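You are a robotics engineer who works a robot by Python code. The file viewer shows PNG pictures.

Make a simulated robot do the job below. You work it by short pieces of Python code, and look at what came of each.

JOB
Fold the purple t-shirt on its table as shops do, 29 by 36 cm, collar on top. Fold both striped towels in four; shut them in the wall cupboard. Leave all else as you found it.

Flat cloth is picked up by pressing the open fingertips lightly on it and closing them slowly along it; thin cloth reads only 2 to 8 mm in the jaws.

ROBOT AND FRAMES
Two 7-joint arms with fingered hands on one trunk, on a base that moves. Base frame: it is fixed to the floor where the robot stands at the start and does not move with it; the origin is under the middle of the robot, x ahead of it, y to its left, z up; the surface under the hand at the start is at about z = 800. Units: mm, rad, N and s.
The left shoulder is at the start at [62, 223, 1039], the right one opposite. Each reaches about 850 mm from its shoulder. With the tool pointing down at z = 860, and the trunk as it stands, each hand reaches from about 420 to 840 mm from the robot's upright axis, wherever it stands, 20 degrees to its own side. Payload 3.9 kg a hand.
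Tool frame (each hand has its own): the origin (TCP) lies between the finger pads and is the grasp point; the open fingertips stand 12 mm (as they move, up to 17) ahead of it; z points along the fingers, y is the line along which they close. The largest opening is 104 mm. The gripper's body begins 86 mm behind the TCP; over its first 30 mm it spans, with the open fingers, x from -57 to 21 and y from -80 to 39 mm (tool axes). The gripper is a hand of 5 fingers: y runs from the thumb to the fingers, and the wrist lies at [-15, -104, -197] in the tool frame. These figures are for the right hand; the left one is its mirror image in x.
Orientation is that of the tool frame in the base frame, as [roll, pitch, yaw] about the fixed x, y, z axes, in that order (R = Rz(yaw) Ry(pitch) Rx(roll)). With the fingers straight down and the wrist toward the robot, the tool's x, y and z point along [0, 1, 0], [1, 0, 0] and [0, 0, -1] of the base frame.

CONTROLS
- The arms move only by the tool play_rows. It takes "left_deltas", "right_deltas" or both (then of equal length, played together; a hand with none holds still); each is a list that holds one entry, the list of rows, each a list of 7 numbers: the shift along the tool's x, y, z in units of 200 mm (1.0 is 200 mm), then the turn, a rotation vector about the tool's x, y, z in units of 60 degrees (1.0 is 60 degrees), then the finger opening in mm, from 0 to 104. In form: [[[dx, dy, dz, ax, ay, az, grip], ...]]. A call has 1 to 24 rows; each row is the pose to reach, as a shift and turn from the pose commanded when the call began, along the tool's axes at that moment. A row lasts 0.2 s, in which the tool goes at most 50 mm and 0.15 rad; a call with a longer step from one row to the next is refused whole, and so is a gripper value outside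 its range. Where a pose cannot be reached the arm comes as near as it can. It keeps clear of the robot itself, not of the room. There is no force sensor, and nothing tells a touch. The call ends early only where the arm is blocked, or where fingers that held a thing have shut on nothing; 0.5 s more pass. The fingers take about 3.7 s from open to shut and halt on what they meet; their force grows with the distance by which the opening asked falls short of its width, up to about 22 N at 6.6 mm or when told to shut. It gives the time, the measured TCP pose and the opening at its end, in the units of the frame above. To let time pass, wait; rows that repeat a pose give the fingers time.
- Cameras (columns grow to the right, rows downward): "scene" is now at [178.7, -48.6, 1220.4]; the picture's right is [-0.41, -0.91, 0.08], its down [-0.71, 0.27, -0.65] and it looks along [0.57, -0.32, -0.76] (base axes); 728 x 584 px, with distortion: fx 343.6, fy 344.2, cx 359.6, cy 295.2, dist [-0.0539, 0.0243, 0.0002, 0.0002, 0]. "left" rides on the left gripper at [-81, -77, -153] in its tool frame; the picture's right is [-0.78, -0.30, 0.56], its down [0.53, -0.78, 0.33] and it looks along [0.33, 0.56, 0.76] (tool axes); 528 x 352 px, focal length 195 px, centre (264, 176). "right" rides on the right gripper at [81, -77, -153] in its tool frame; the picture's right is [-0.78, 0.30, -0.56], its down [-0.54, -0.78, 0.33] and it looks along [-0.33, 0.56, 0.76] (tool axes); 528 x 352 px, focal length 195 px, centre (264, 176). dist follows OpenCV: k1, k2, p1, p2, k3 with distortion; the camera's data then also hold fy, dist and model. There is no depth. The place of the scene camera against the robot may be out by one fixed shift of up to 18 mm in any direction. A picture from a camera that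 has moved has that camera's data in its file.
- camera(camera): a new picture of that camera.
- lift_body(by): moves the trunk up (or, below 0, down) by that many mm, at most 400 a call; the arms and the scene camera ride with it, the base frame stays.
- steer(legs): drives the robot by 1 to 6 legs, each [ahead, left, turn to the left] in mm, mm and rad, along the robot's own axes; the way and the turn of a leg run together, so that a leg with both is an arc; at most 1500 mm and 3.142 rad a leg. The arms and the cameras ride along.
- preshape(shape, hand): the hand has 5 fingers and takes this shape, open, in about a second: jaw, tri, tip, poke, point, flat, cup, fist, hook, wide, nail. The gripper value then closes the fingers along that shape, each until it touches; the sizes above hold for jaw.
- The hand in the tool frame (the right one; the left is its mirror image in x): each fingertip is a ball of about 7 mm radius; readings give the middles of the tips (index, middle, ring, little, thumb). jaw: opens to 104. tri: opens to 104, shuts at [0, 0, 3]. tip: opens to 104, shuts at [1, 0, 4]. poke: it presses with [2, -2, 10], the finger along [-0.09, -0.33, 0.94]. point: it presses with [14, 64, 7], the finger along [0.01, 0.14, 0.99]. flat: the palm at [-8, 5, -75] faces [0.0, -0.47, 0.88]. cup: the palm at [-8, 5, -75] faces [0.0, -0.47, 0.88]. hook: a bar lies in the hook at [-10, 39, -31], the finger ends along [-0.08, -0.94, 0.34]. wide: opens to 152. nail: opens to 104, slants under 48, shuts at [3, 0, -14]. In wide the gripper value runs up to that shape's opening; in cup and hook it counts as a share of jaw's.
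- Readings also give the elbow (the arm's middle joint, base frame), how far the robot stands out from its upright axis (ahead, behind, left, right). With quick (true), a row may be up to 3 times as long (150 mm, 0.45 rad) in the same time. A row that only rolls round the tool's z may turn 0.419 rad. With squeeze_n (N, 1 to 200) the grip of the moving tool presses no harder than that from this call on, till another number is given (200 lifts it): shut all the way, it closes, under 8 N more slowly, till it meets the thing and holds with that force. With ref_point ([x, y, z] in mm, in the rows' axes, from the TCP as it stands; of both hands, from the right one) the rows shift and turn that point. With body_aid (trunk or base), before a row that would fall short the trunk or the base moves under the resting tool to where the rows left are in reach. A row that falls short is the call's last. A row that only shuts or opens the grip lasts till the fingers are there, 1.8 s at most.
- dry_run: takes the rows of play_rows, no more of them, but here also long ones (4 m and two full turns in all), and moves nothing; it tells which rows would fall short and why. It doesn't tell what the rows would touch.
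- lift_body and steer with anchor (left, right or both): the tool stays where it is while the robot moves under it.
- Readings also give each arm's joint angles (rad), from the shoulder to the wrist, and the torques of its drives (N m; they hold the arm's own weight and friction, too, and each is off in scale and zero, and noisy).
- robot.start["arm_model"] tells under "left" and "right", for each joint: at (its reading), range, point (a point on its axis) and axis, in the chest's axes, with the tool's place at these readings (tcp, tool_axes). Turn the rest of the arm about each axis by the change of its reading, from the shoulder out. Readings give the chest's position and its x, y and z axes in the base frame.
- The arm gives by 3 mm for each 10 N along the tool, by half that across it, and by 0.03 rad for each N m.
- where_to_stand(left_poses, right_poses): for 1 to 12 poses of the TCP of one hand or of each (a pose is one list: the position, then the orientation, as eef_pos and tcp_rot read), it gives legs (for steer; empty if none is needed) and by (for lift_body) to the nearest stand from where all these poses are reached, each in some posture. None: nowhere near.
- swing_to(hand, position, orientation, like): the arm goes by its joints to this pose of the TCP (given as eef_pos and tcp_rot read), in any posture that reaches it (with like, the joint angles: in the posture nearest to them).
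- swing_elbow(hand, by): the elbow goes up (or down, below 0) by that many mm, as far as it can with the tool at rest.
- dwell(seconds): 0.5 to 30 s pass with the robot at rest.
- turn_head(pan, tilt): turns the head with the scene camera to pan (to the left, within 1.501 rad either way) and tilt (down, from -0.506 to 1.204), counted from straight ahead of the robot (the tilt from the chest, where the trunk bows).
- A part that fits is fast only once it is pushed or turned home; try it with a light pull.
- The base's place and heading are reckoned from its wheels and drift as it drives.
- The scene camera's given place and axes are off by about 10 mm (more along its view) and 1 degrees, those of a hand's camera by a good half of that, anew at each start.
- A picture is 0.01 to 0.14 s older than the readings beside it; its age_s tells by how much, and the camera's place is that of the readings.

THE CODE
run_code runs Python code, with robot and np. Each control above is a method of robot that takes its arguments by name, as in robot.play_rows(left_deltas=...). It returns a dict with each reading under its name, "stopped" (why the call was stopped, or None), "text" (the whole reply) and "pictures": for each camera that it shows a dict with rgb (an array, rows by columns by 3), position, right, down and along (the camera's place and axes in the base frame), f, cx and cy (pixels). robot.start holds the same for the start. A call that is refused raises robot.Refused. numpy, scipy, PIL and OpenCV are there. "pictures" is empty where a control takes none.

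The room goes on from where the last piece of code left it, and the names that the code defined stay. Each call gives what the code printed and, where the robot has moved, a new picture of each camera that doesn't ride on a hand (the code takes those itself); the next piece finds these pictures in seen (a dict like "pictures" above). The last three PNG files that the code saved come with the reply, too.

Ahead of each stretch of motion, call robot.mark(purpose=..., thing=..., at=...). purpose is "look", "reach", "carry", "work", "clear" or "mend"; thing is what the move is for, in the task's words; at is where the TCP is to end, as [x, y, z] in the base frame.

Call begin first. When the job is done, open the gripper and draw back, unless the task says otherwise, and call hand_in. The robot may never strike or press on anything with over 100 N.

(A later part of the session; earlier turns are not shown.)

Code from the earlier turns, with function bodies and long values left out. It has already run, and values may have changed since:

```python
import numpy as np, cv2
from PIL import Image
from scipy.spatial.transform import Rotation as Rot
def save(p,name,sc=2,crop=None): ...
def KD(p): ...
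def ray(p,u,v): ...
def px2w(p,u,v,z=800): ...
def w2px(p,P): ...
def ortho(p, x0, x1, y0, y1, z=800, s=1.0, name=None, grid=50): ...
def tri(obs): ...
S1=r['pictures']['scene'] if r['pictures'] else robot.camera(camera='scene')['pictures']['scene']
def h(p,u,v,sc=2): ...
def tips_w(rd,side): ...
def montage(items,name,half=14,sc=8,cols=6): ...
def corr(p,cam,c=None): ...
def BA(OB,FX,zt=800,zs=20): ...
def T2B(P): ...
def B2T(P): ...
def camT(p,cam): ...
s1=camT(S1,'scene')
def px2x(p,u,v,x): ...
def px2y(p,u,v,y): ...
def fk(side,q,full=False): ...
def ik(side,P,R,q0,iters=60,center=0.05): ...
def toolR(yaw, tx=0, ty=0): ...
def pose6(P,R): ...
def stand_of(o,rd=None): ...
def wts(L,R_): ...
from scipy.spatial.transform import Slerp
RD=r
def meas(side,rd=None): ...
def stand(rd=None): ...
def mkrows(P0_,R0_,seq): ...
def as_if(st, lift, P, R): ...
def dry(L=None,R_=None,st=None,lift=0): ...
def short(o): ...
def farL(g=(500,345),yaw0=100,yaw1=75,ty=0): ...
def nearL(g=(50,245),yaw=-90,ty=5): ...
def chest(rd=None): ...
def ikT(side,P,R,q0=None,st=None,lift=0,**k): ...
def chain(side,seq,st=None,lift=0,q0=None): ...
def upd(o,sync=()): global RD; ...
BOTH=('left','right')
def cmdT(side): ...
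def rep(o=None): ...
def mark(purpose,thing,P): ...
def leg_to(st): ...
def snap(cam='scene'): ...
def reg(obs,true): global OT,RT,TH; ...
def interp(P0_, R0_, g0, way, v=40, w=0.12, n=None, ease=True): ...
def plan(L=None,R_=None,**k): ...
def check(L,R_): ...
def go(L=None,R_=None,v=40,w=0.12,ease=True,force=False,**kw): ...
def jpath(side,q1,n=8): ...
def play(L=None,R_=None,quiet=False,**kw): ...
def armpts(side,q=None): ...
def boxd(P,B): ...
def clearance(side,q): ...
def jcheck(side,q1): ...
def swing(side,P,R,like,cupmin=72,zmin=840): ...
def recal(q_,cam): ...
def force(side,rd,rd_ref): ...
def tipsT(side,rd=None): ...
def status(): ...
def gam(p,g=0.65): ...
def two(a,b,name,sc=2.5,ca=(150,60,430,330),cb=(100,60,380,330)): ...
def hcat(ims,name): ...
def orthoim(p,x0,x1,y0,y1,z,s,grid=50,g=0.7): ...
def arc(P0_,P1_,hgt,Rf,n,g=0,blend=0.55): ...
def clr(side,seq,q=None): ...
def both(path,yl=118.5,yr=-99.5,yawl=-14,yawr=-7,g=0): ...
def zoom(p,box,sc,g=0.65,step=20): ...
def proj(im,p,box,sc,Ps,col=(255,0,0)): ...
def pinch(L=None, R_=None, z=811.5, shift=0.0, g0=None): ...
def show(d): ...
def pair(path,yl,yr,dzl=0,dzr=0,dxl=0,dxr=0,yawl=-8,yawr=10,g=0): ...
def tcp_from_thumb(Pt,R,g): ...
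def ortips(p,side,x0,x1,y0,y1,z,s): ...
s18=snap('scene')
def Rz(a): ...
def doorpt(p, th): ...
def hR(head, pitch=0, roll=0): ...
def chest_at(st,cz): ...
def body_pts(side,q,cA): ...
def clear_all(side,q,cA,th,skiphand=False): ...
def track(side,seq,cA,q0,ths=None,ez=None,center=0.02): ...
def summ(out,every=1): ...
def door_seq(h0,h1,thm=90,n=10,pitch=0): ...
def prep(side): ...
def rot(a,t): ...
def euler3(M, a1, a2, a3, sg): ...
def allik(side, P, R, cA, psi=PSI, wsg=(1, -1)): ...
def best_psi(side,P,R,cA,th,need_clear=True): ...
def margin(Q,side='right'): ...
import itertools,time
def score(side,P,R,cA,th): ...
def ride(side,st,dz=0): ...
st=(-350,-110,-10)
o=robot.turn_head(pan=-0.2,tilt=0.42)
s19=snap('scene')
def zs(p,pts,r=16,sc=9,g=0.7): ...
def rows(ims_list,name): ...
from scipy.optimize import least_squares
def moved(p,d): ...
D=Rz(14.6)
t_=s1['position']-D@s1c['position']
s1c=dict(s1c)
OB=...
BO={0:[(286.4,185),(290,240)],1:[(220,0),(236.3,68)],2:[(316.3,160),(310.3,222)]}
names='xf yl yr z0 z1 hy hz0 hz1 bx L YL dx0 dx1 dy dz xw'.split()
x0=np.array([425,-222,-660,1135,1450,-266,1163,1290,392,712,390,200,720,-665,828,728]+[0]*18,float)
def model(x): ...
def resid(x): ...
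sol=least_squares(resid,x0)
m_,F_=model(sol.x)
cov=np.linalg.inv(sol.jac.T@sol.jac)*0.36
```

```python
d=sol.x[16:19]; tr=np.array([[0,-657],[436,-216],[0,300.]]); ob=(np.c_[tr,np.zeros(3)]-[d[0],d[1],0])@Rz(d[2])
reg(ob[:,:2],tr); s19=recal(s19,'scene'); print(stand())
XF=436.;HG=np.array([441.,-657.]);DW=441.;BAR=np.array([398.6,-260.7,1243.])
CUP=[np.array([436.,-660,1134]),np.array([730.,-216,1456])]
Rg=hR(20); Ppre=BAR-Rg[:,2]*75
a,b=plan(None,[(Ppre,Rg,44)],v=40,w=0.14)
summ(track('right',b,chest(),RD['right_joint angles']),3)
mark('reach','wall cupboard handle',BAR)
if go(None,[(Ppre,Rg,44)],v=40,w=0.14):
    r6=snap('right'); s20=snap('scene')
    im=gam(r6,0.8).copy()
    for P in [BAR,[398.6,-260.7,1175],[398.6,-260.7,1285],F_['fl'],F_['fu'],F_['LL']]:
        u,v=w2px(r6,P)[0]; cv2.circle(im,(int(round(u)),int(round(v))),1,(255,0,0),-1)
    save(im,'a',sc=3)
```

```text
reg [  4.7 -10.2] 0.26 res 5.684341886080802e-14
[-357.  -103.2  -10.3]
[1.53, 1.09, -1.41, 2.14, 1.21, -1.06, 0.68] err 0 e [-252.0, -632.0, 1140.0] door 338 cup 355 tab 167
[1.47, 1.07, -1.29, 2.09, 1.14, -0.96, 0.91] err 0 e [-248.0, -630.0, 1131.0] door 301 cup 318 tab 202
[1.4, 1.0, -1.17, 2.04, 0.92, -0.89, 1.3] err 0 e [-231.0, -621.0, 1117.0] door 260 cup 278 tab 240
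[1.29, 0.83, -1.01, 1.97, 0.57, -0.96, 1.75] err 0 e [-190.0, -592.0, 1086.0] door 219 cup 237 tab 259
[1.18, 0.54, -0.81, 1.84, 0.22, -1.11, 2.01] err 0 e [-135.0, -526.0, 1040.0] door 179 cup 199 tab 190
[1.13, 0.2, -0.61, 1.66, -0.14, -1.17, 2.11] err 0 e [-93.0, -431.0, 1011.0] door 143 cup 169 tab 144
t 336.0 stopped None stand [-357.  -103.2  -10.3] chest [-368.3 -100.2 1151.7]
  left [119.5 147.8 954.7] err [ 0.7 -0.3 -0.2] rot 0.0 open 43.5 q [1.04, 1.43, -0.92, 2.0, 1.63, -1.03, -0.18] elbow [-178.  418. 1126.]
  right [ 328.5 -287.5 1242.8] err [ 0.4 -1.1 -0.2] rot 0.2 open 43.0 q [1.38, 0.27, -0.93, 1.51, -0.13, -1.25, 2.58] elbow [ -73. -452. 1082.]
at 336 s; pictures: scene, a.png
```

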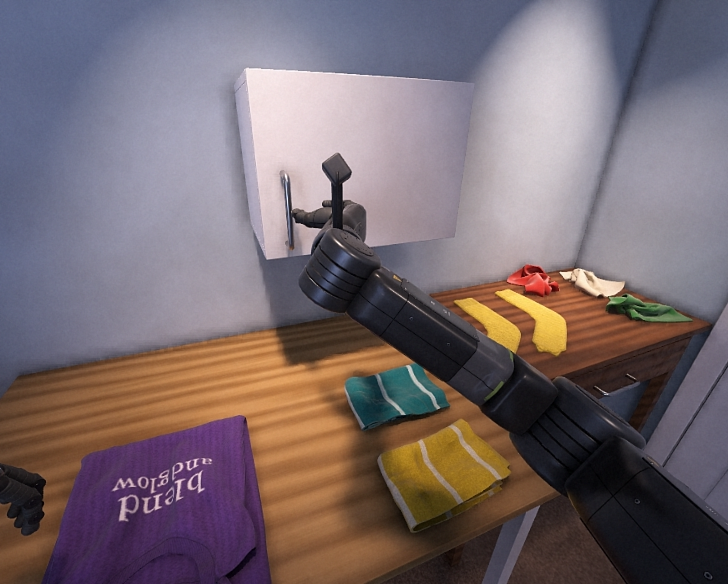

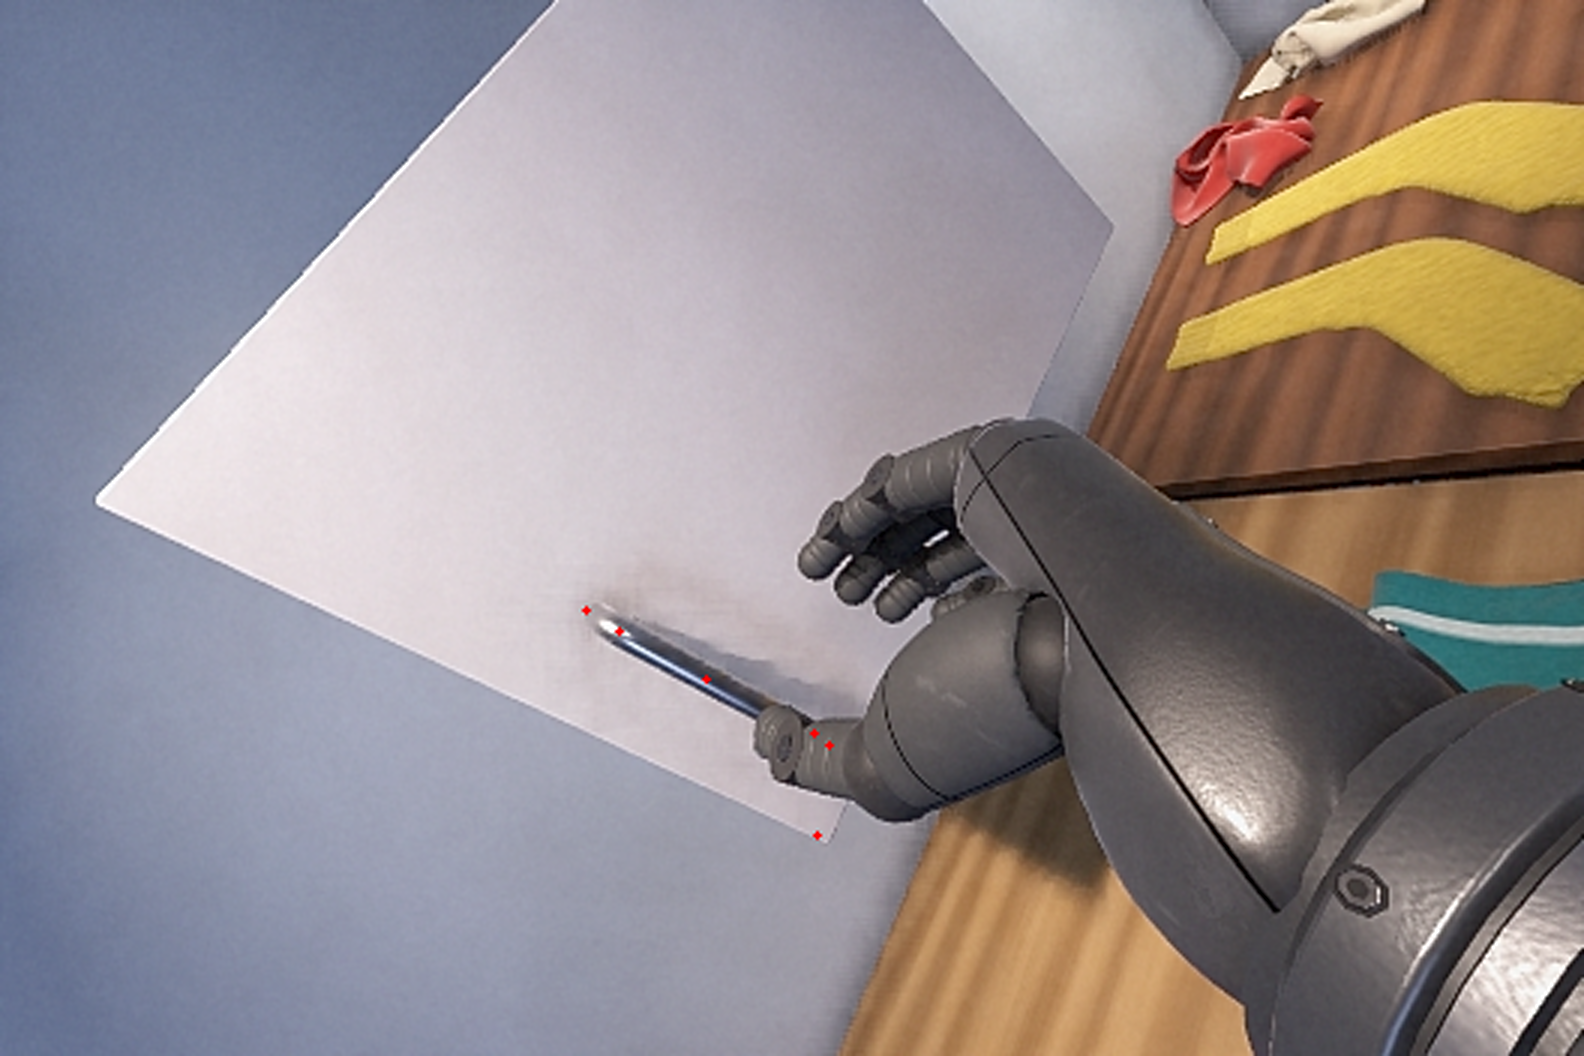

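```python
obs={'UL':(96,498),'LL':(828,842),'LR':(1113,225)}
def rs(t):
    r_=[]
    for k,(u,v) in obs.items(): r_+=list(w2px(r6,F_[k]+t[:3])[0]-np.array(h(r6,u,v,3)[1:]))
    for u,v in [(630,640),(750,705)]:
        dd=ray(r6,*h(r6,u,v,3)[1:]); o=r6['position']; n=np.array([-dd[1],dd[0]])/np.hypot(*dd[:2]); r_.append((BAR[:2]+t[:2]-o[:2])@n)
    return r_
so=least_squares(rs,np.zeros(3)); print(so.x,np.round(so.fun,1))
for k,(u,v) in obs.items(): print(k,F_[k].round(1),tri([h(r6,u,v,3),(s19,*OB[0][k])]))
print(tipsT('right'))
```

```text
[-5.1 -0.5 -5.1] [-0.9  2.   0.2 -0.3 -0.6  0.5 -1.  -1.4]
UL [ 436.1 -216.3 1456. ] (array([ 438.1, -217.6, 1454.7]), [0.0963202983982789, 0.09632029839812678])
LL [ 436.1 -216.3 1134.5] (array([ 426.6, -215.7, 1134.7]), [2.295831463100074, 2.295831463100025])
LR [ 436.1 -658.1 1134.5] (array([ 419.1, -643.8, 1137.6]), [0.27160964958134287, 0.271609649581449])
[[ 343.  -312.9 1249.1]
 [ 341.9 -313.5 1231.5]
 [ 339.6 -314.6 1215.2]
 [ 328.1 -321.6 1199.9]
 [ 321.3 -258.4 1242.6]]
at 336 s; pictures: none, as the robot has not moved
```

```python
BAR=np.array([396.,-261,1241.]); HG=np.array([439.,-657.]); XF=433.5
Pg=BAR+Rg[:,2]*8
ok=go(None,[(Pg,Rg,40)],v=22,quiet=True)
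if ok:
    rdA=RD
    play(None,[(Pg,Rg,g) for g in (34,28,22,16,10,4,0,0)])
    print(RD['right_fingertips']); print(force('right',RD,rdA))
    r7=snap('right'); save(gam(r7,0.8),'a',sc=3)
```

```text
t 340.8 stopped None stand [-356.9 -103.2  -10.3] chest [-367.8  -97.9 1151.9]
  left [119.6 148.3 954.5] err [ 0.8  0.2 -0.4] rot 0.0 open 43.5 q [1.04, 1.43, -0.92, 2.0, 1.63, -1.03, -0.18] elbow [-178.  417. 1126.]
  right [ 403.4 -253.7 1240.9] err [-0.1  4.6 -0.1] rot 0.2 open 5.5 q [1.47, 0.06, -0.96, 1.06, -0.19, -1.03, 2.64] elbow [ -49. -388. 1111.]
[[6.3, 5.2, 2.3], [-10.6, 5.5, 0.3], [-26.7, 5.7, 0.8], [-43.2, 11.8, -12.3], [0.5, -3.4, -0.2]]
[-0.5  8.  -1.3]
at 341 s; pictures: scene, a.png
```

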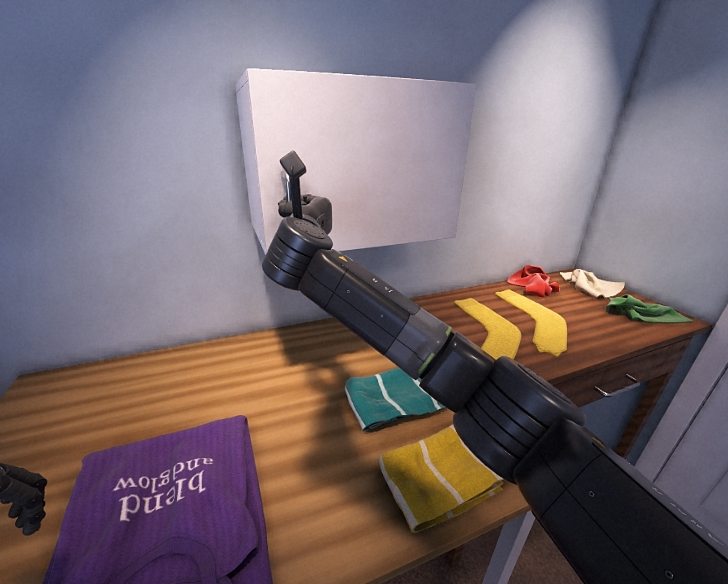

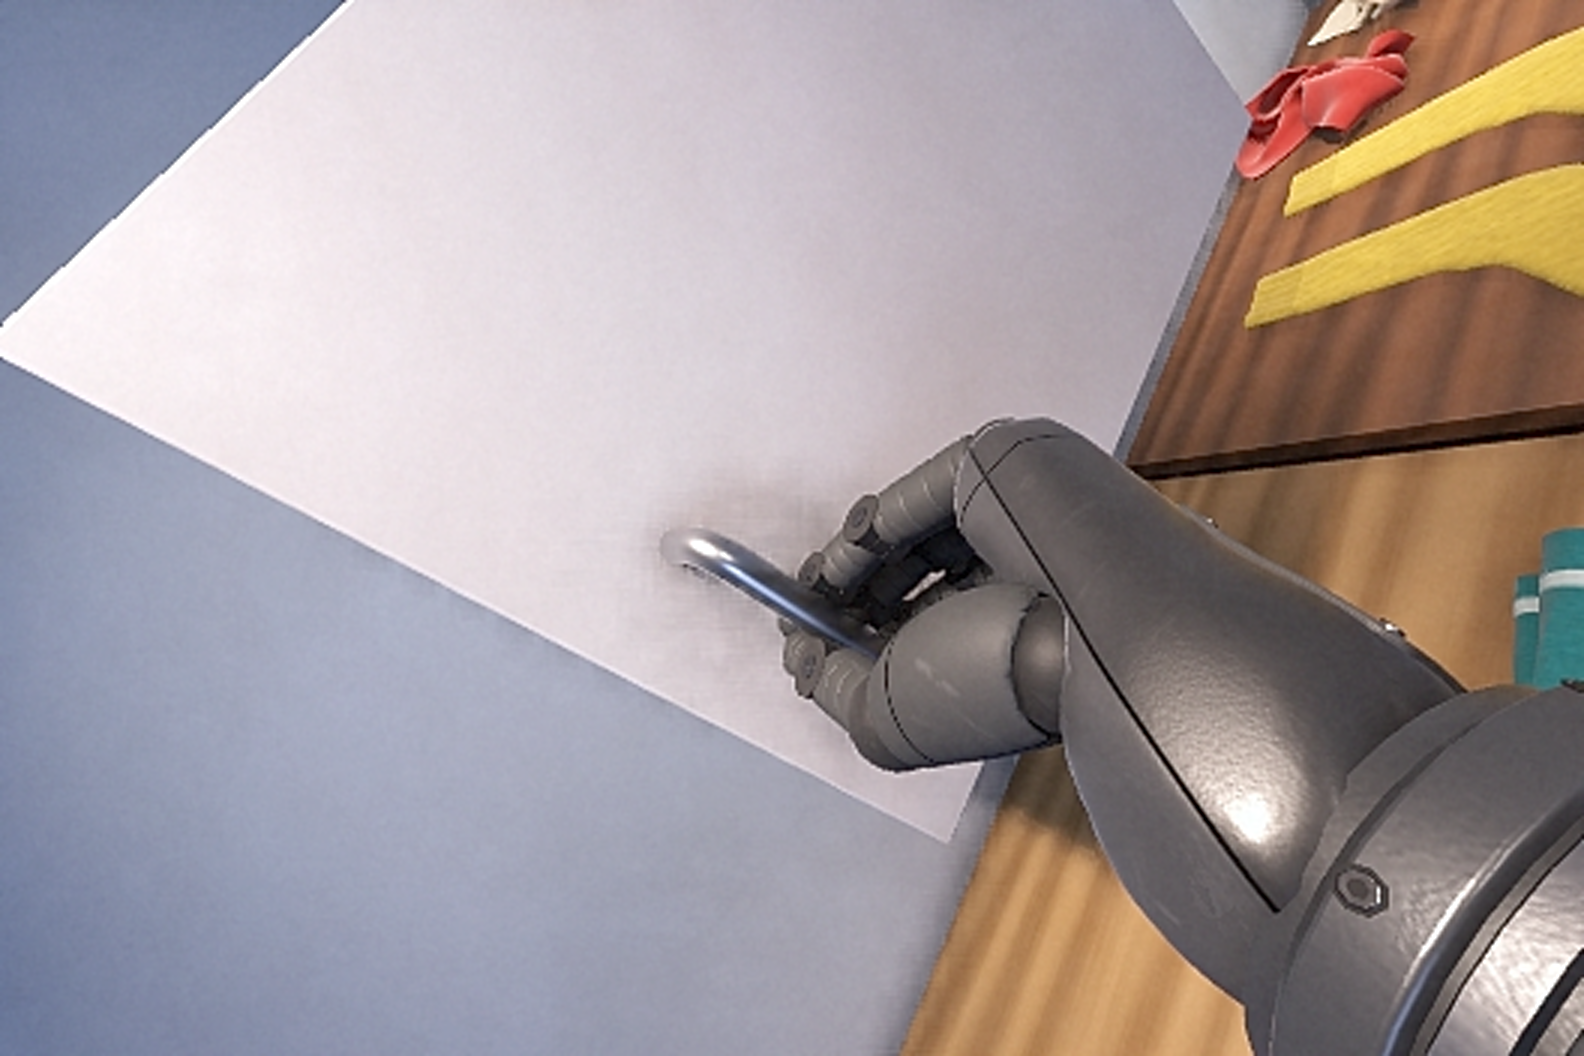

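```python
BAR=np.array([395.,-257.,1241.]); HG=np.array([440.,-655.])
def dpose(th,g=0):
    R=hR(20+40*th/90); return (doorpt(BAR,th)+R[:,2]*8,R,g)
ths=[0.5,1.3,2.5,4,6,8.5,11.5,15,19,23,27,31,34.5,37.5,39.3,40]
seq=[dpose(t) for t in ths]
print(check(None,seq))
mark('work','wall cupboard door',dpose(90)[0])
rdB=RD
play(None,seq); print(RD['right_fingertips']); print(np.round(RD['right_joint torques'],1))
r8=snap('right'); s21=snap('scene'); save(gam(r8,0.8),'a',sc=2); save(gam(s21,0.8),'b',sc=2)
```

```text
(True, 'every row is in reach')
t 344.5 stopped None stand [-357.  -103.2  -10.3] chest [-370.7  -99.8 1152.5]
  left [118.1 148.4 955.6] err [-0.7  0.2  0.7] rot 0.1 open 43.5 q [1.04, 1.43, -0.92, 2.0, 1.63, -1.03, -0.18] elbow [-178.  418. 1126.]
  right [ 152.4 -371.7 1242.3] err [-3.6  2.5  1.3] rot 0.2 open 2.5 q [1.14, 0.94, -0.7, 2.2, 0.39, -1.05, 2.5] elbow [-230. -614. 1070.]
[[5.2, 4.6, 2.2], [-11.0, 4.8, 2.0], [-25.7, -0.6, -0.7], [-43.2, 10.5, -13.1], [-2.5, -0.2, -0.7]]
[10.4  6.2  5.4 -2.1 -1.5 -0.4  0.3]
at 345 s; pictures: scene, a.png, b.png
```

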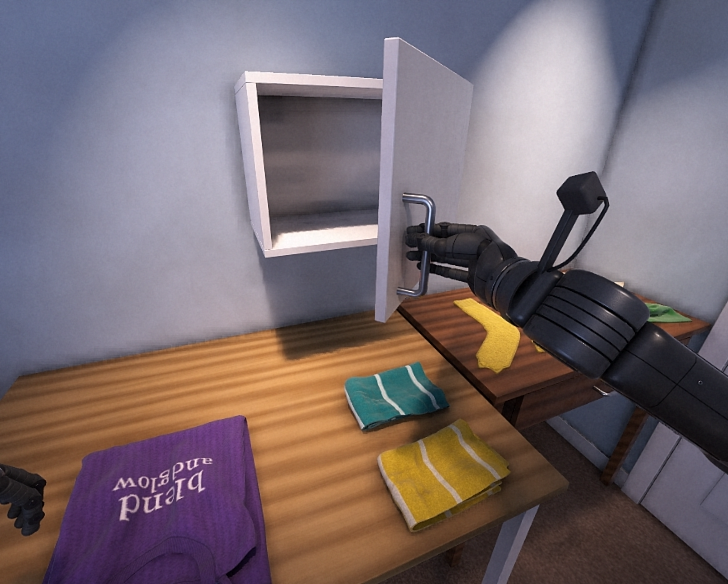

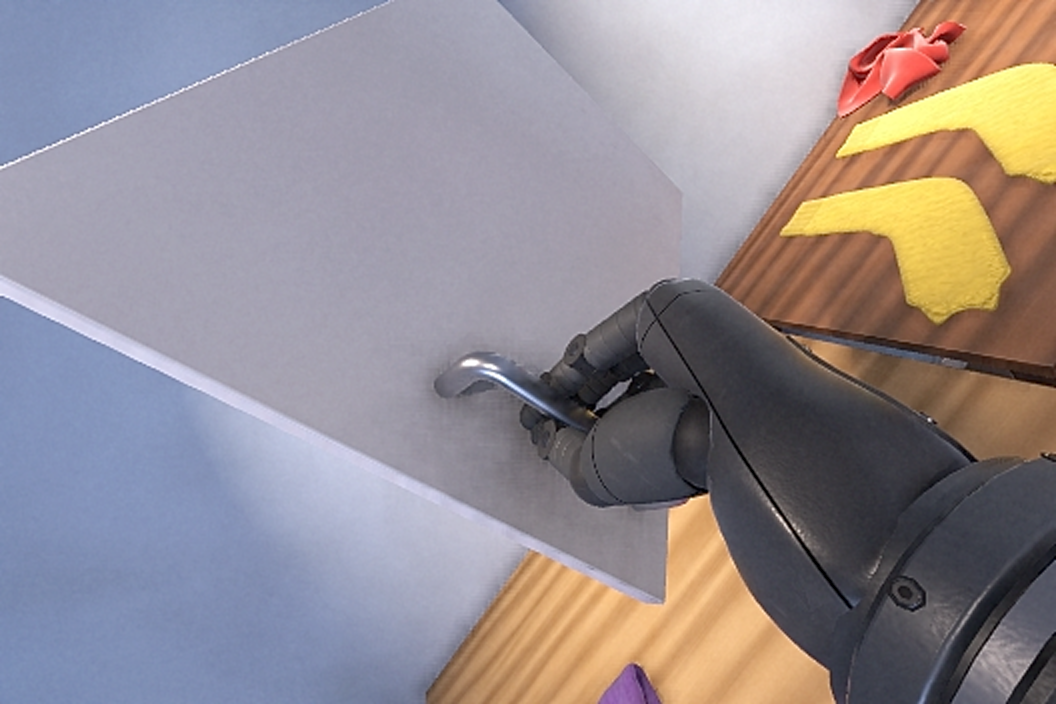

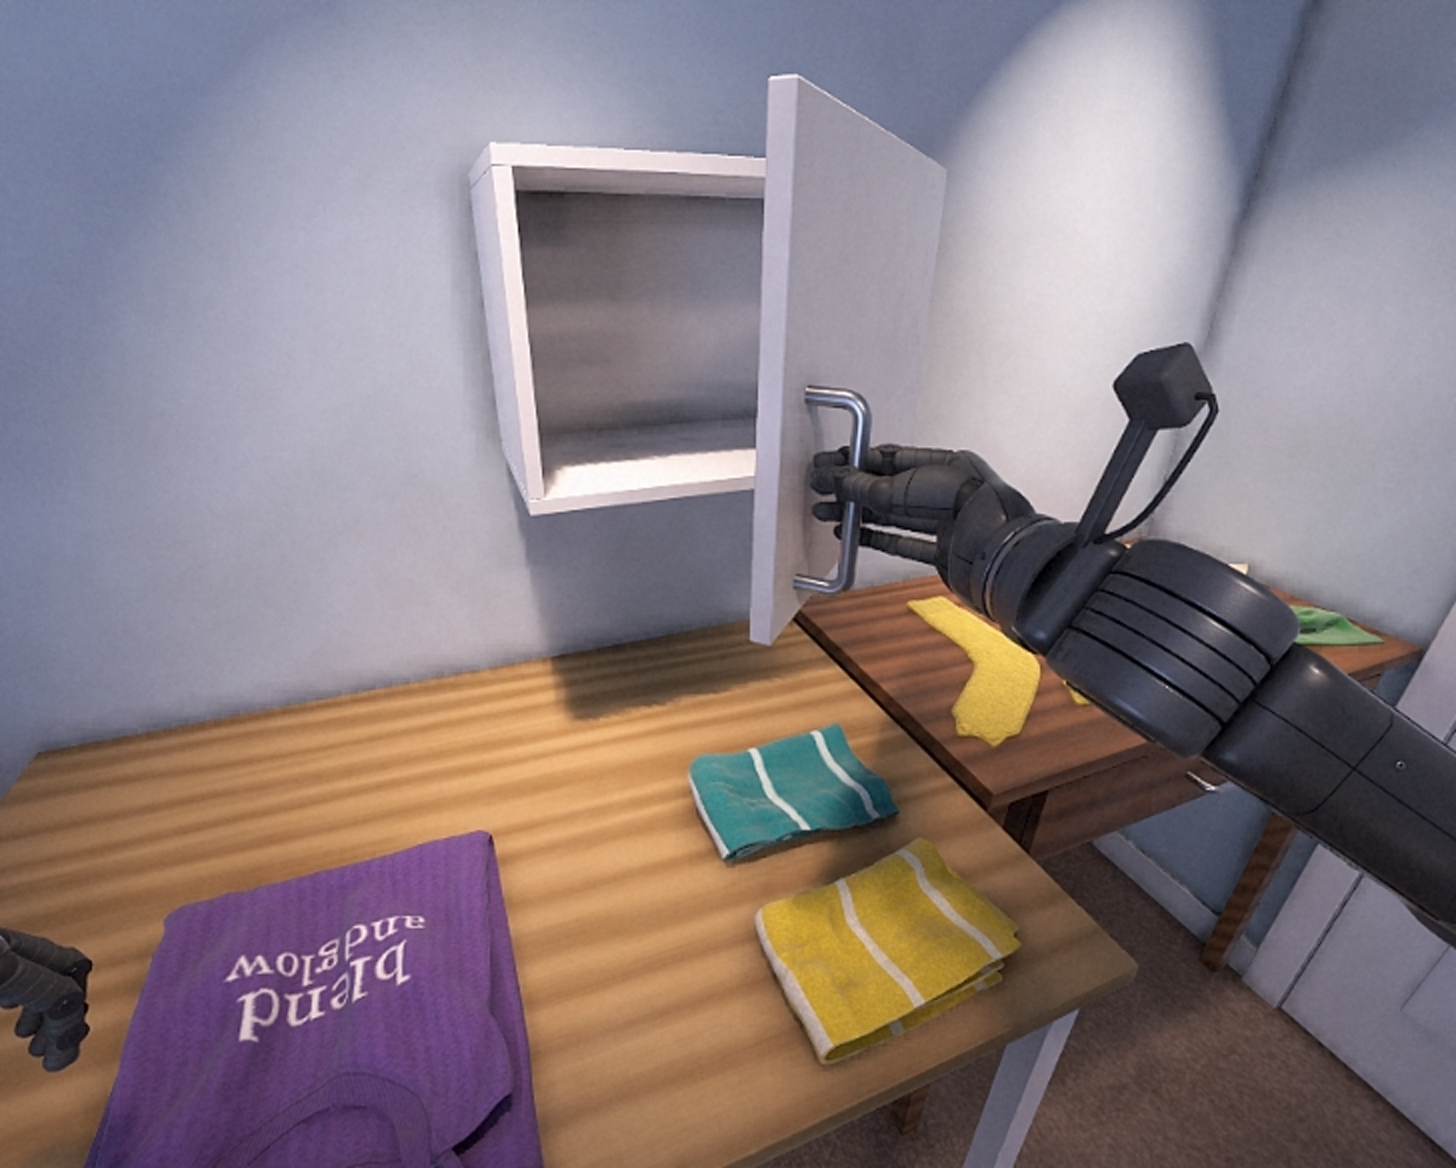

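```python
HG=np.array([435.,-658.]); XF=435.
def clear_all(side,q,cA,th,skiphand=False):
    pts,r,e,w=body_pts(side,q,cA)
    d={}
    loc=doorpt(pts,-th); d['door']=(boxd(loc,[np.array([XF,HG[1],1133]),np.array([XF+18,HG[1]+DW,1456])])-r).min()
    x0,x1,y0,y1,z0,z1=XF+18,725,HG[1],HG[1]+DW,1134,1456
    B=[([x0,y0,z0],[x1,y1,z0+18]),([x0,y0,z1-18],[x1,y1,z1]),([x0,y0,z0],[x1,y0+18,z1]),([x0,y1-18,z0],[x1,y1,z1])]
    d['cup']=min((boxd(pts,[np.array(a,float),np.array(b,float)])-r).min() for a,b in B)
    d['tab']=(boxd(pts,[np.array([0,-657,700.]),np.array([712,390,830.])])-r).min()
    return d,e,w
for st,cz in [((-190,-400,-25),1153),((-170,-400,-10),1153),((-190,-400,-25),1250)]:
  cA=chest_at(st,cz); print(st,cz)
  for nm,(P,R) in dict(py=([112,-350,815],toolR(90,-25)),pt=([320,-357,815],toolR(90,-25)),pt2=([320,-357,815],toolR(-90,25)),m=([300,-480,1360],toolR(0,0,-70)),d1=([680,-505,1360],toolR(0,0,-70)),d2=([680,-325,1360],toolR(0,0,-70)),e1=([490,-505,1170],toolR(0,0,-50)),e2=([490,-325,1170],toolR(0,0,-50))).items():
    Q,ps=allik('left',P,R,cA,psi=np.radians([30,50,70,90]))
    print(' ',nm,[(round(p_),np.round(q,1).tolist(),round(clear_all('left',q,cA,90)[0]['cup'])) for q,p_ in zip(Q,ps) if q[5]<0][-3:])
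```

```text
(-190, -400, -25) 1153
  py [(70, [0.9, 0.8, -1.3, 2.4, 1.1, -2.0, -2.8], 274), (90, [1.3, 0.8, -1.7, 2.4, 1.2, -1.7, -2.6], 209)]
  pt [(70, [1.0, 0.8, -1.1, 1.8, 1.1, -1.9, 2.8], 126), (90, [1.4, 0.9, -1.6, 1.8, 1.3, -1.6, 2.9], 126)]
  pt2 [(50, [0.7, 0.7, -0.6, 1.7, 1.0, -1.7, -0.5], 102), (70, [1.0, 0.8, -1.0, 1.7, 1.2, -1.5, -0.4], 102), (90, [1.3, 0.9, -1.5, 1.7, 1.4, -1.2, -0.3], 102)]
  m [(30, [1.3, -0.2, -0.5, 2.1, -0.8, -1.7, 0.2], 172), (50, [1.4, 0.1, -0.7, 2.1, -0.6, -1.9, 0.4], 171)]
  d1 [(50, [1.8, 0.0, -0.9, 0.3, -0.6, -0.6, 1.3], 8), (70, [1.9, 0.1, -1.2, 0.3, -0.4, -0.6, 1.4], 8), (90, [1.9, 0.1, -1.6, 0.3, -0.1, -0.6, 1.5], 8)]
  d2 [(50, [1.6, 0.6, -0.8, 1.0, -0.2, -0.7, 1.0], 8), (70, [1.8, 0.7, -1.2, 1.0, -0.1, -0.7, 1.2], 8), (90, [2.0, 0.7, -1.7, 1.0, 0.0, -0.7, 1.5], 8)]
  e1 [(50, [1.2, 0.3, -0.8, 1.7, -0.3, -1.5, 0.9], 24), (70, [1.5, 0.5, -1.1, 1.7, -0.1, -1.6, 1.2], 24), (90, [1.7, 0.5, -1.5, 1.7, 0.2, -1.6, 1.5], 24)]
  e2 [(50, [1.0, 0.8, -0.5, 2.0, -0.0, -1.4, 0.9], 24), (70, [1.3, 1.0, -1.0, 2.0, 0.1, -1.4, 1.2], 24), (90, [1.9, 1.1, -1.6, 2.0, 0.2, -1.4, 1.5], 24)]
(-170, -400, -10) 1153
  py [(70, [1.0, 0.6, -1.4, 2.3, 1.1, -2.0, -2.9], 274), (90, [1.4, 0.5, -1.8, 2.3, 1.3, -1.7, -2.8], 240)]
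  pt [(70, [1.1, 0.5, -1.2, 1.6, 1.1, -1.9, 2.8], 126), (90, [1.4, 0.5, -1.6, 1.6, 1.3, -1.6, 2.9], 126)]
  pt2 [(50, [0.9, 0.4, -0.9, 1.5, 1.0, -1.7, -0.6], 102), (70, [1.2, 0.5, -1.2, 1.5, 1.2, -1.5, -0.5], 102), (90, [1.4, 0.5, -1.6, 1.5, 1.5, -1.2, -0.4], 102)]
  m [(50, [1.4, -0.2, -0.8, 2.0, -0.6, -1.8, 0.5], 172), (70, [1.6, 0.0, -1.0, 2.0, -0.3, -1.9, 0.8], 172), (90, [1.9, 0.1, -1.2, 2.0, -0.1, -2.0, 1.1], 172)]
  d1 []
  d2 [(50, [1.7, 0.2, -0.8, 0.7, -0.3, -0.5, 1.1], 8), (70, [1.8, 0.2, -1.2, 0.7, -0.2, -0.6, 1.3], 8), (90, [1.9, 0.3, -1.6, 0.7, -0.0, -0.6, 1.5], 8)]
  e1 [(50, [1.3, 0.0, -0.9, 1.5, -0.3, -1.4, 1.0], 24), (70, [1.5, 0.1, -1.2, 1.5, -0.1, -1.5, 1.2], 24), (90, [1.7, 0.2, -1.5, 1.5, 0.1, -1.5, 1.4], 24)]
  e2 [(50, [1.2, 0.5, -0.7, 1.9, -0.1, -1.4, 0.9], 24), (70, [1.4, 0.7, -1.1, 1.9, 0.1, -1.4, 1.2], 24), (90, [1.8, 0.7, -1.5, 1.9, 0.2, -1.3, 1.5], 24)]
(-190, -400, -25) 1250
  py [(90, [1.1, 0.8, -1.8, 2.1, 1.0, -1.5, -2.8], 244)]
  pt [(50, [0.7, 0.5, -0.7, 1.5, 0.6, -1.8, 2.5], 126), (70, [0.9, 0.7, -1.1, 1.5, 0.9, -1.7, 2.7], 126), (90, [1.2, 0.7, -1.6, 1.5, 1.2, -1.5, 2.8], 126)]
  pt2 [(50, [0.7, 0.5, -0.7, 1.4, 0.9, -1.5, -0.7], 102), (70, [0.9, 0.7, -1.1, 1.4, 1.2, -1.3, -0.6], 102), (90, [1.2, 0.7, -1.5, 1.4, 1.4, -1.1, -0.5], 102)]
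  m [(30, [1.0, -0.0, -0.6, 2.1, -0.9, -1.5, 0.4], 171), (50, [1.2, 0.2, -0.8, 2.1, -0.7, -1.8, 0.7], 172), (70, [1.4, 0.4, -1.1, 2.1, -0.5, -1.9, 0.9], 172)]
  d1 []
  d2 [(50, [1.5, 0.6, -0.8, 0.9, -0.5, -0.6, 1.2], 8), (70, [1.6, 0.6, -1.2, 0.9, -0.4, -0.7, 1.5], 8), (90, [1.8, 0.7, -1.6, 0.9, -0.2, -0.7, 1.7], 8)]
  e1 [(50, [1.1, 0.3, -0.9, 1.5, -0.4, -1.4, 1.1], 24), (70, [1.3, 0.4, -1.2, 1.5, -0.2, -1.4, 1.3], 24), (90, [1.6, 0.5, -1.6, 1.5, -0.0, -1.5, 1.6], 24)]
  e2 [(50, [0.8, 0.7, -0.5, 1.9, -0.2, -1.2, 1.0], 24), (70, [1.1, 0.9, -1.0, 1.9, -0.1, -1.3, 1.3], 24), (90, [1.5, 1.0, -1.6, 1.9, -0.0, -1.3, 1.6], 24)]
at 345 s; pictures: none, as the robot has not moved
```

```python
ths=[41,43.5,47,51,55.5,60,64.5,69,73.5,77.5,81,84,86,87.3,88]
seq=[dpose(t) for t in ths]
print(check(None,seq))
play(None,seq); print(RD['right_fingertips']); print(np.round(RD['right_joint torques'],1))
r9=snap('right'); s22=snap('scene'); save(gam(r9,0.8),'a',sc=2); save(gam(s22,0.7),'b',sc=3,crop=(200,0,728,400))
```

```text
(True, 'every row is in reach')
t 348.0 stopped None stand [-356.9 -103.2  -10.3] chest [-366.9 -101.4 1152.5]
  left [120.3 147.5 954.4] err [ 1.5 -0.6 -0.5] rot 0.1 open 43.5 q [1.04, 1.43, -0.92, 2.0, 1.63, -1.03, -0.18] elbow [-179.  418. 1127.]
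  right [  40.6 -675.2 1241.4] err [3.7 2.  0.4] rot 0.6 open 0.5 q [-0.01, 2.06, -0.38, 1.34, 0.8, 0.99, 2.8] elbow [-391. -621. 1298.]
[[1.9, 6.5, 4.0], [-10.7, 7.1, 2.4], [-27.4, 1.6, -1.6], [-43.5, 13.0, -11.5], [-3.7, 2.4, -0.9]]
[ 7.6 14.8  3.5 -5.5  0.4  1.1  0.2]
at 348 s; pictures: scene, a.png, b.png
```

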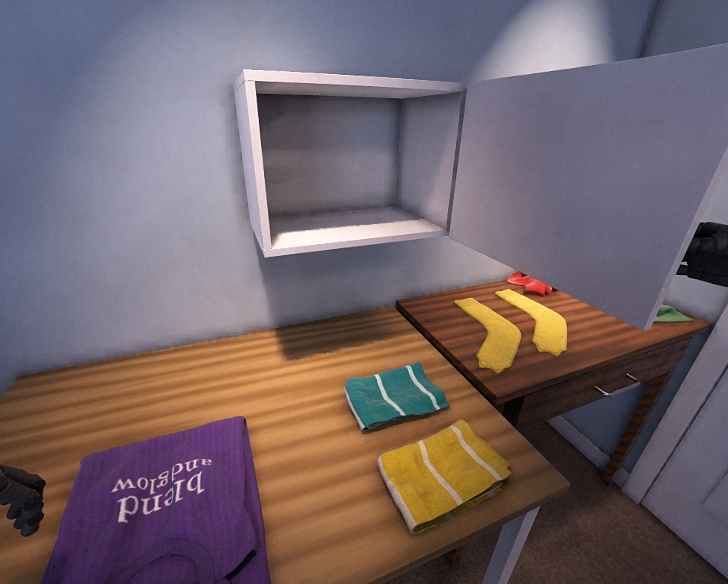

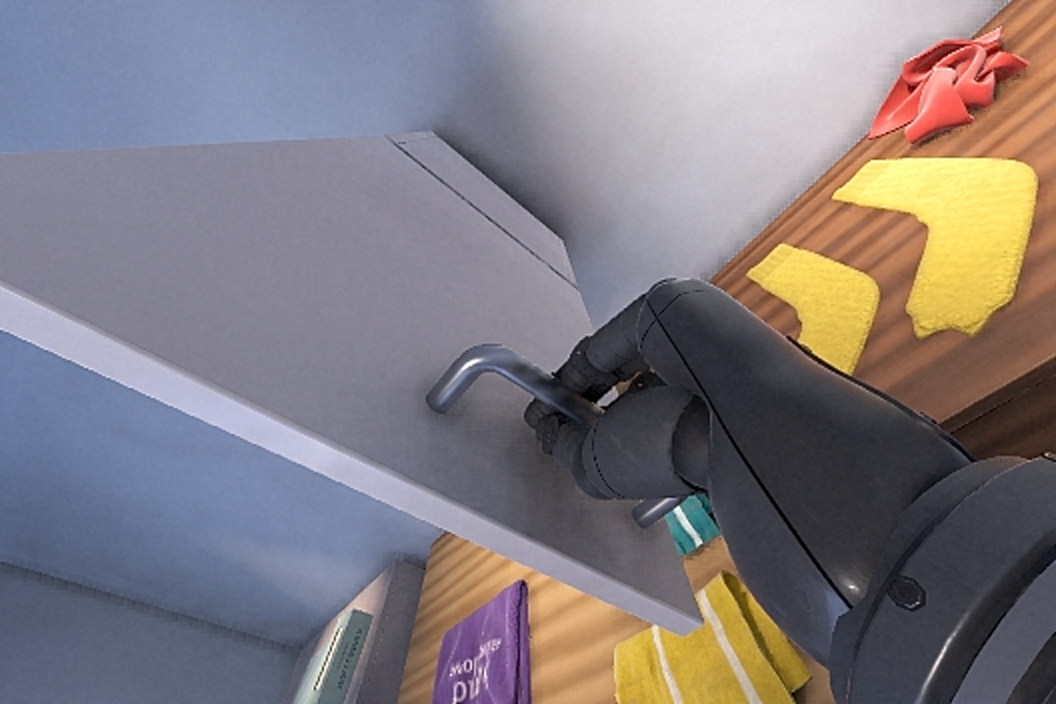

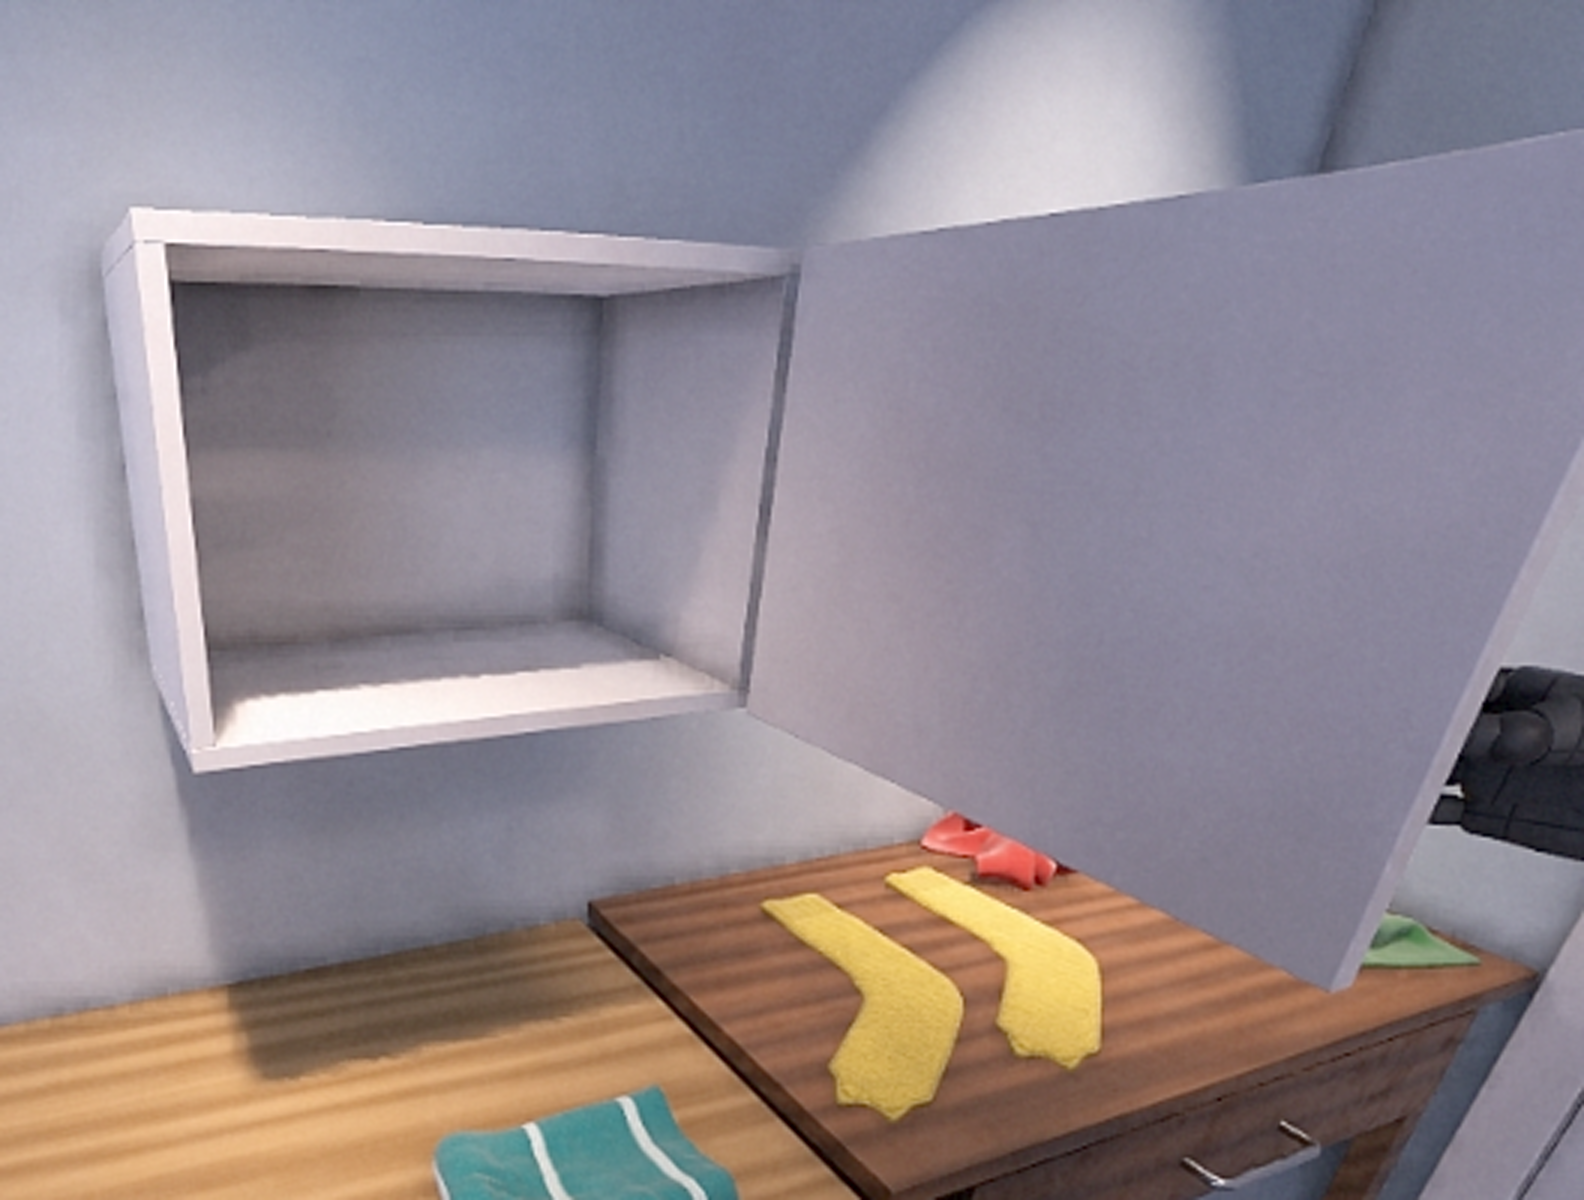

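```python
def c3(u,v): return (s22,200+(u+0.5)/3-0.5,(v+0.5)/3-0.5)
for nm,uv in dict(outLL=(196,772),outUL=(133,208),inLL=(215,745),inUL=(167,243),inLR=(738,690),inUR=(784,276)).items(): print(nm,px2x(*c3(*uv),454).round(1))
print('back',px2y(*c3(590,619),-640).round(1),px2y(*c3(603,296),-640).round(1),px2w(*c3(590,619),1152.5).round(1))
print('door edge',px2w(*c3(1332,992),1134.5).round(1),px2w(*c3(1353,980),1134.5).round(1))
poses=dict(py=([112,-350,815],toolR(-90,-15)),pt=([320,-357,815],toolR(-90,-15)),
  m1=([330,-400,1360],toolR(0,0,-70)),d1=([680,-505,1360],toolR(0,0,-70)),e1=([490,-505,1170],toolR(0,0,-55)),
  m2=([330,-325,1360],toolR(0,0,-70)),d2=([680,-325,1360],toolR(0,0,-70)),e2=([490,-325,1170],toolR(0,0,-55)),o2=([400,-325,1170],toolR(0,0,-55)))
res=[]
for x,y,hd,cz in itertools.product([-120,-150,-180],[-350,-400,-450,-500],[-40,-30,-20,-10],[1153,1200]):
    cA=chest_at((x,y,hd),cz); m=[]
    for k,(P,R) in poses.items():
        Q,ps=allik('left',P,R,cA,psi=np.radians([30,45,60,75,90])); Q=Q[Q[:,5]<0]
        m.append(margin(Q,'left').max() if len(Q) else -1)
    c,A=cA; bp=np.array([c+A@v for v in ([39,-221,0],[39,-110,0],[20,0,0],[90,0,180])]); br=np.array([80,110,140,110])
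    dd=(boxd(doorpt(bp,-86),[np.array([XF,HG[1],1133]),np.array([XF+18,HG[1]+DW,1456])])-br).min()
    res.append((round(float(np.sort(m)[:3]@[1,0.1,0.01]),2),x,y,hd,cz,round(dd),np.round(m,2).tolist()))
res.sort(reverse=True); print(list(poses))
for r_ in res[:20]: print(r_)
```

```text
outLL [ 454.  -215.7 1131.4]
outUL [ 454.  -217.  1454.1]
inLL [ 454.  -230.2 1148.6]
inUL [ 454.  -233.  1438.3]
inLR [ 454.  -644.2 1144.4]
inUR [ 454.  -641.7 1435.9]
back [ 705.5 -640.  1147.8] [ 713.8 -640.  1434.4] [ 686.9 -630.1 1152.5]
door edge [  -6.8 -648.9 1134.5] [  -3.9 -669.1 1134.5]
['py', 'pt', 'm1', 'd1', 'e1', 'm2', 'd2', 'e2', 'o2']
(0.16, -150, -450, -10, 1153, 34, [0.14, 0.85, 0.25, 0.31, 0.53, 0.14, 0.89, 0.47, 0.15])
(0.12, -150, -500, -10, 1153, 0, [0.18, 0.88, 0.17, 0.53, 0.59, 0.11, 0.96, 0.45, 0.12])
(0.12, -180, -450, -20, 1153, 48, [0.13, 0.83, 0.21, 0.54, 0.56, 0.11, 0.99, 0.44, 0.12])
(0.11, -150, -450, -10, 1200, 50, [0.3, 0.94, 0.2, 0.16, 0.59, 0.09, 0.88, 0.53, 0.2])
(0.11, -180, -350, -30, 1200, 140, [0.19, 0.84, 0.27, 0.31, 0.55, 0.09, 1.09, 0.45, 0.16])
(0.1, -120, -400, -10, 1200, 48, [0.22, 0.88, 0.22, 0.21, 0.5, 0.08, 0.85, 0.47, 0.16])
(0.1, -180, -500, -20, 1153, 11, [0.18, 0.86, 0.14, 0.75, 0.61, 0.09, 1.01, 0.42, 0.09])
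(0.09, -120, -350, -20, 1200, 98, [0.15, 0.76, 0.21, 0.4, 0.47, 0.08, 0.99, 0.4, 0.13])
(0.08, -180, -450, -20, 1200, 62, [0.28, 0.93, 0.16, 0.48, 0.65, 0.06, 0.97, 0.49, 0.16])
(0.07, -120, -400, -10, 1153, 33, [0.06, 0.73, 0.15, 0.25, 0.42, 0.14, 0.86, 0.42, 0.12])
(0.07, -150, -500, -10, 1200, 12, [0.33, 0.89, 0.12, 0.51, 0.67, 0.05, 0.94, 0.5, 0.16])
(0.06, -120, -450, -10, 1153, 6, [0.06, 0.73, 0.18, 0.47, 0.5, 0.07, 0.97, 0.36, 0.05])
(0.06, -150, -400, -20, 1200, 90, [0.2, 0.85, 0.2, 0.51, 0.56, 0.04, 1.05, 0.43, 0.12])
(0.05, -150, -400, -20, 1153, 74, [0.04, 0.7, 0.24, 0.53, 0.48, 0.1, 1.06, 0.38, 0.08])
(0.05, -180, -350, -30, 1153, 126, [0.04, 0.69, 0.28, 0.41, 0.53, 0.14, 1.1, 0.4, 0.12])
(0.04, -180, -400, -30, 1153, 82, [0.03, 0.68, 0.19, 0.73, 0.57, 0.06, 1.17, 0.34, 0.04])
(-0.97, -150, -350, -10, 1200, 96, [0.32, 1.04, 0.33, -1.0, 0.45, 0.25, 0.61, 0.66, 0.35])
(-0.97, -180, -350, -10, 1153, 109, [0.25, 1.0, 0.32, -1.0, 0.44, 0.34, 0.35, 0.7, 0.4])
(-0.97, -180, -400, -10, 1200, 98, [0.38, 0.96, 0.38, -1.0, 0.58, 0.24, 0.5, 0.7, 0.36])
(-0.98, -120, -350, -10, 1200, 67, [0.24, 0.91, 0.26, -1.0, 0.43, 0.18, 0.72, 0.55, 0.26])
at 348 s; pictures: none, as the robot has not moved
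```

```python
Pd,Rd,_=dpose(88); Pm=meas('right')[0]
Ppark=np.array([-128,-633,1000.]); Rpark=toolR(15,0,-20)
Rmid=Slerp([0,1],Rot.from_matrix([Rd,Rpark]))(0.55).as_matrix()
way=[(Pm-Rd[:,2]*65,Rd,36),([-80,-725,1140],Rmid,36),(Ppark,Rpark,36)]
op=[(Pm-Rd[:,2]*s_,Rd,g) for s_,g in ((0,6),(1,12),(2,18),(3,24),(4,30),(5,35),(6,36))]
b=op+interp(op[-1][0],Rd,36,way,v=40,w=0.135)
print(len(b),check(None,b))
out=track('right',b,chest(),RD['right_joint angles'],[88]*len(b)); summ(out,3)
print([round(boxd(doorpt([P],-88),[np.array([XF,HG[1],1133]),np.array([XF+18,HG[1]+DW,1456])])[0]) for P,R,g in b])
```

```text
24 (True, 'every row is in reach')
[-0.07, 2.12, -0.42, 1.34, 0.91, 1.04, 2.75] err 0 e [-378.0, -611.0, 1313.0] door 48 cup 401 tab 361
[-0.13, 2.19, -0.48, 1.33, 1.04, 1.12, 2.7] err 0 e [-363.0, -602.0, 1329.0] door 51 cup 403 tab 361
[-0.15, 2.21, -0.5, 1.32, 1.07, 1.14, 2.69] err 0 e [-359.0, -600.0, 1332.0] door 54 cup 405 tab 362
[-0.2, 2.16, -0.57, 1.09, 1.02, 1.34, 2.74] err 0 e [-356.0, -610.0, 1316.0] door 107 cup 454 tab 380
[-0.11, 2.17, -0.66, 1.09, 0.86, 1.38, 2.48] err 0 e [-372.0, -607.0, 1321.0] door 115 cup 485 tab 376
[0.06, 2.17, -0.77, 1.21, 0.64, 1.29, 2.11] err 0 e [-401.0, -602.0, 1325.0] door 119 cup 511 tab 347
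[0.3, 2.21, -0.91, 1.49, 0.45, 1.05, 1.75] err 0 e [-445.0, -588.0, 1333.0] door 107 cup 529 tab 306
[0.54, 2.26, -1.07, 1.86, 0.31, 0.69, 1.45] err 0 e [-494.0, -571.0, 1329.0] door 94 cup 541 tab 256
[31, 32, 33, 34, 34, 35, 36, 66, 87, 88, 88, 90, 93, 97, 101, 106, 112, 115, 119, 126, 136, 149, 164, 181]
at 348 s; pictures: scene
```

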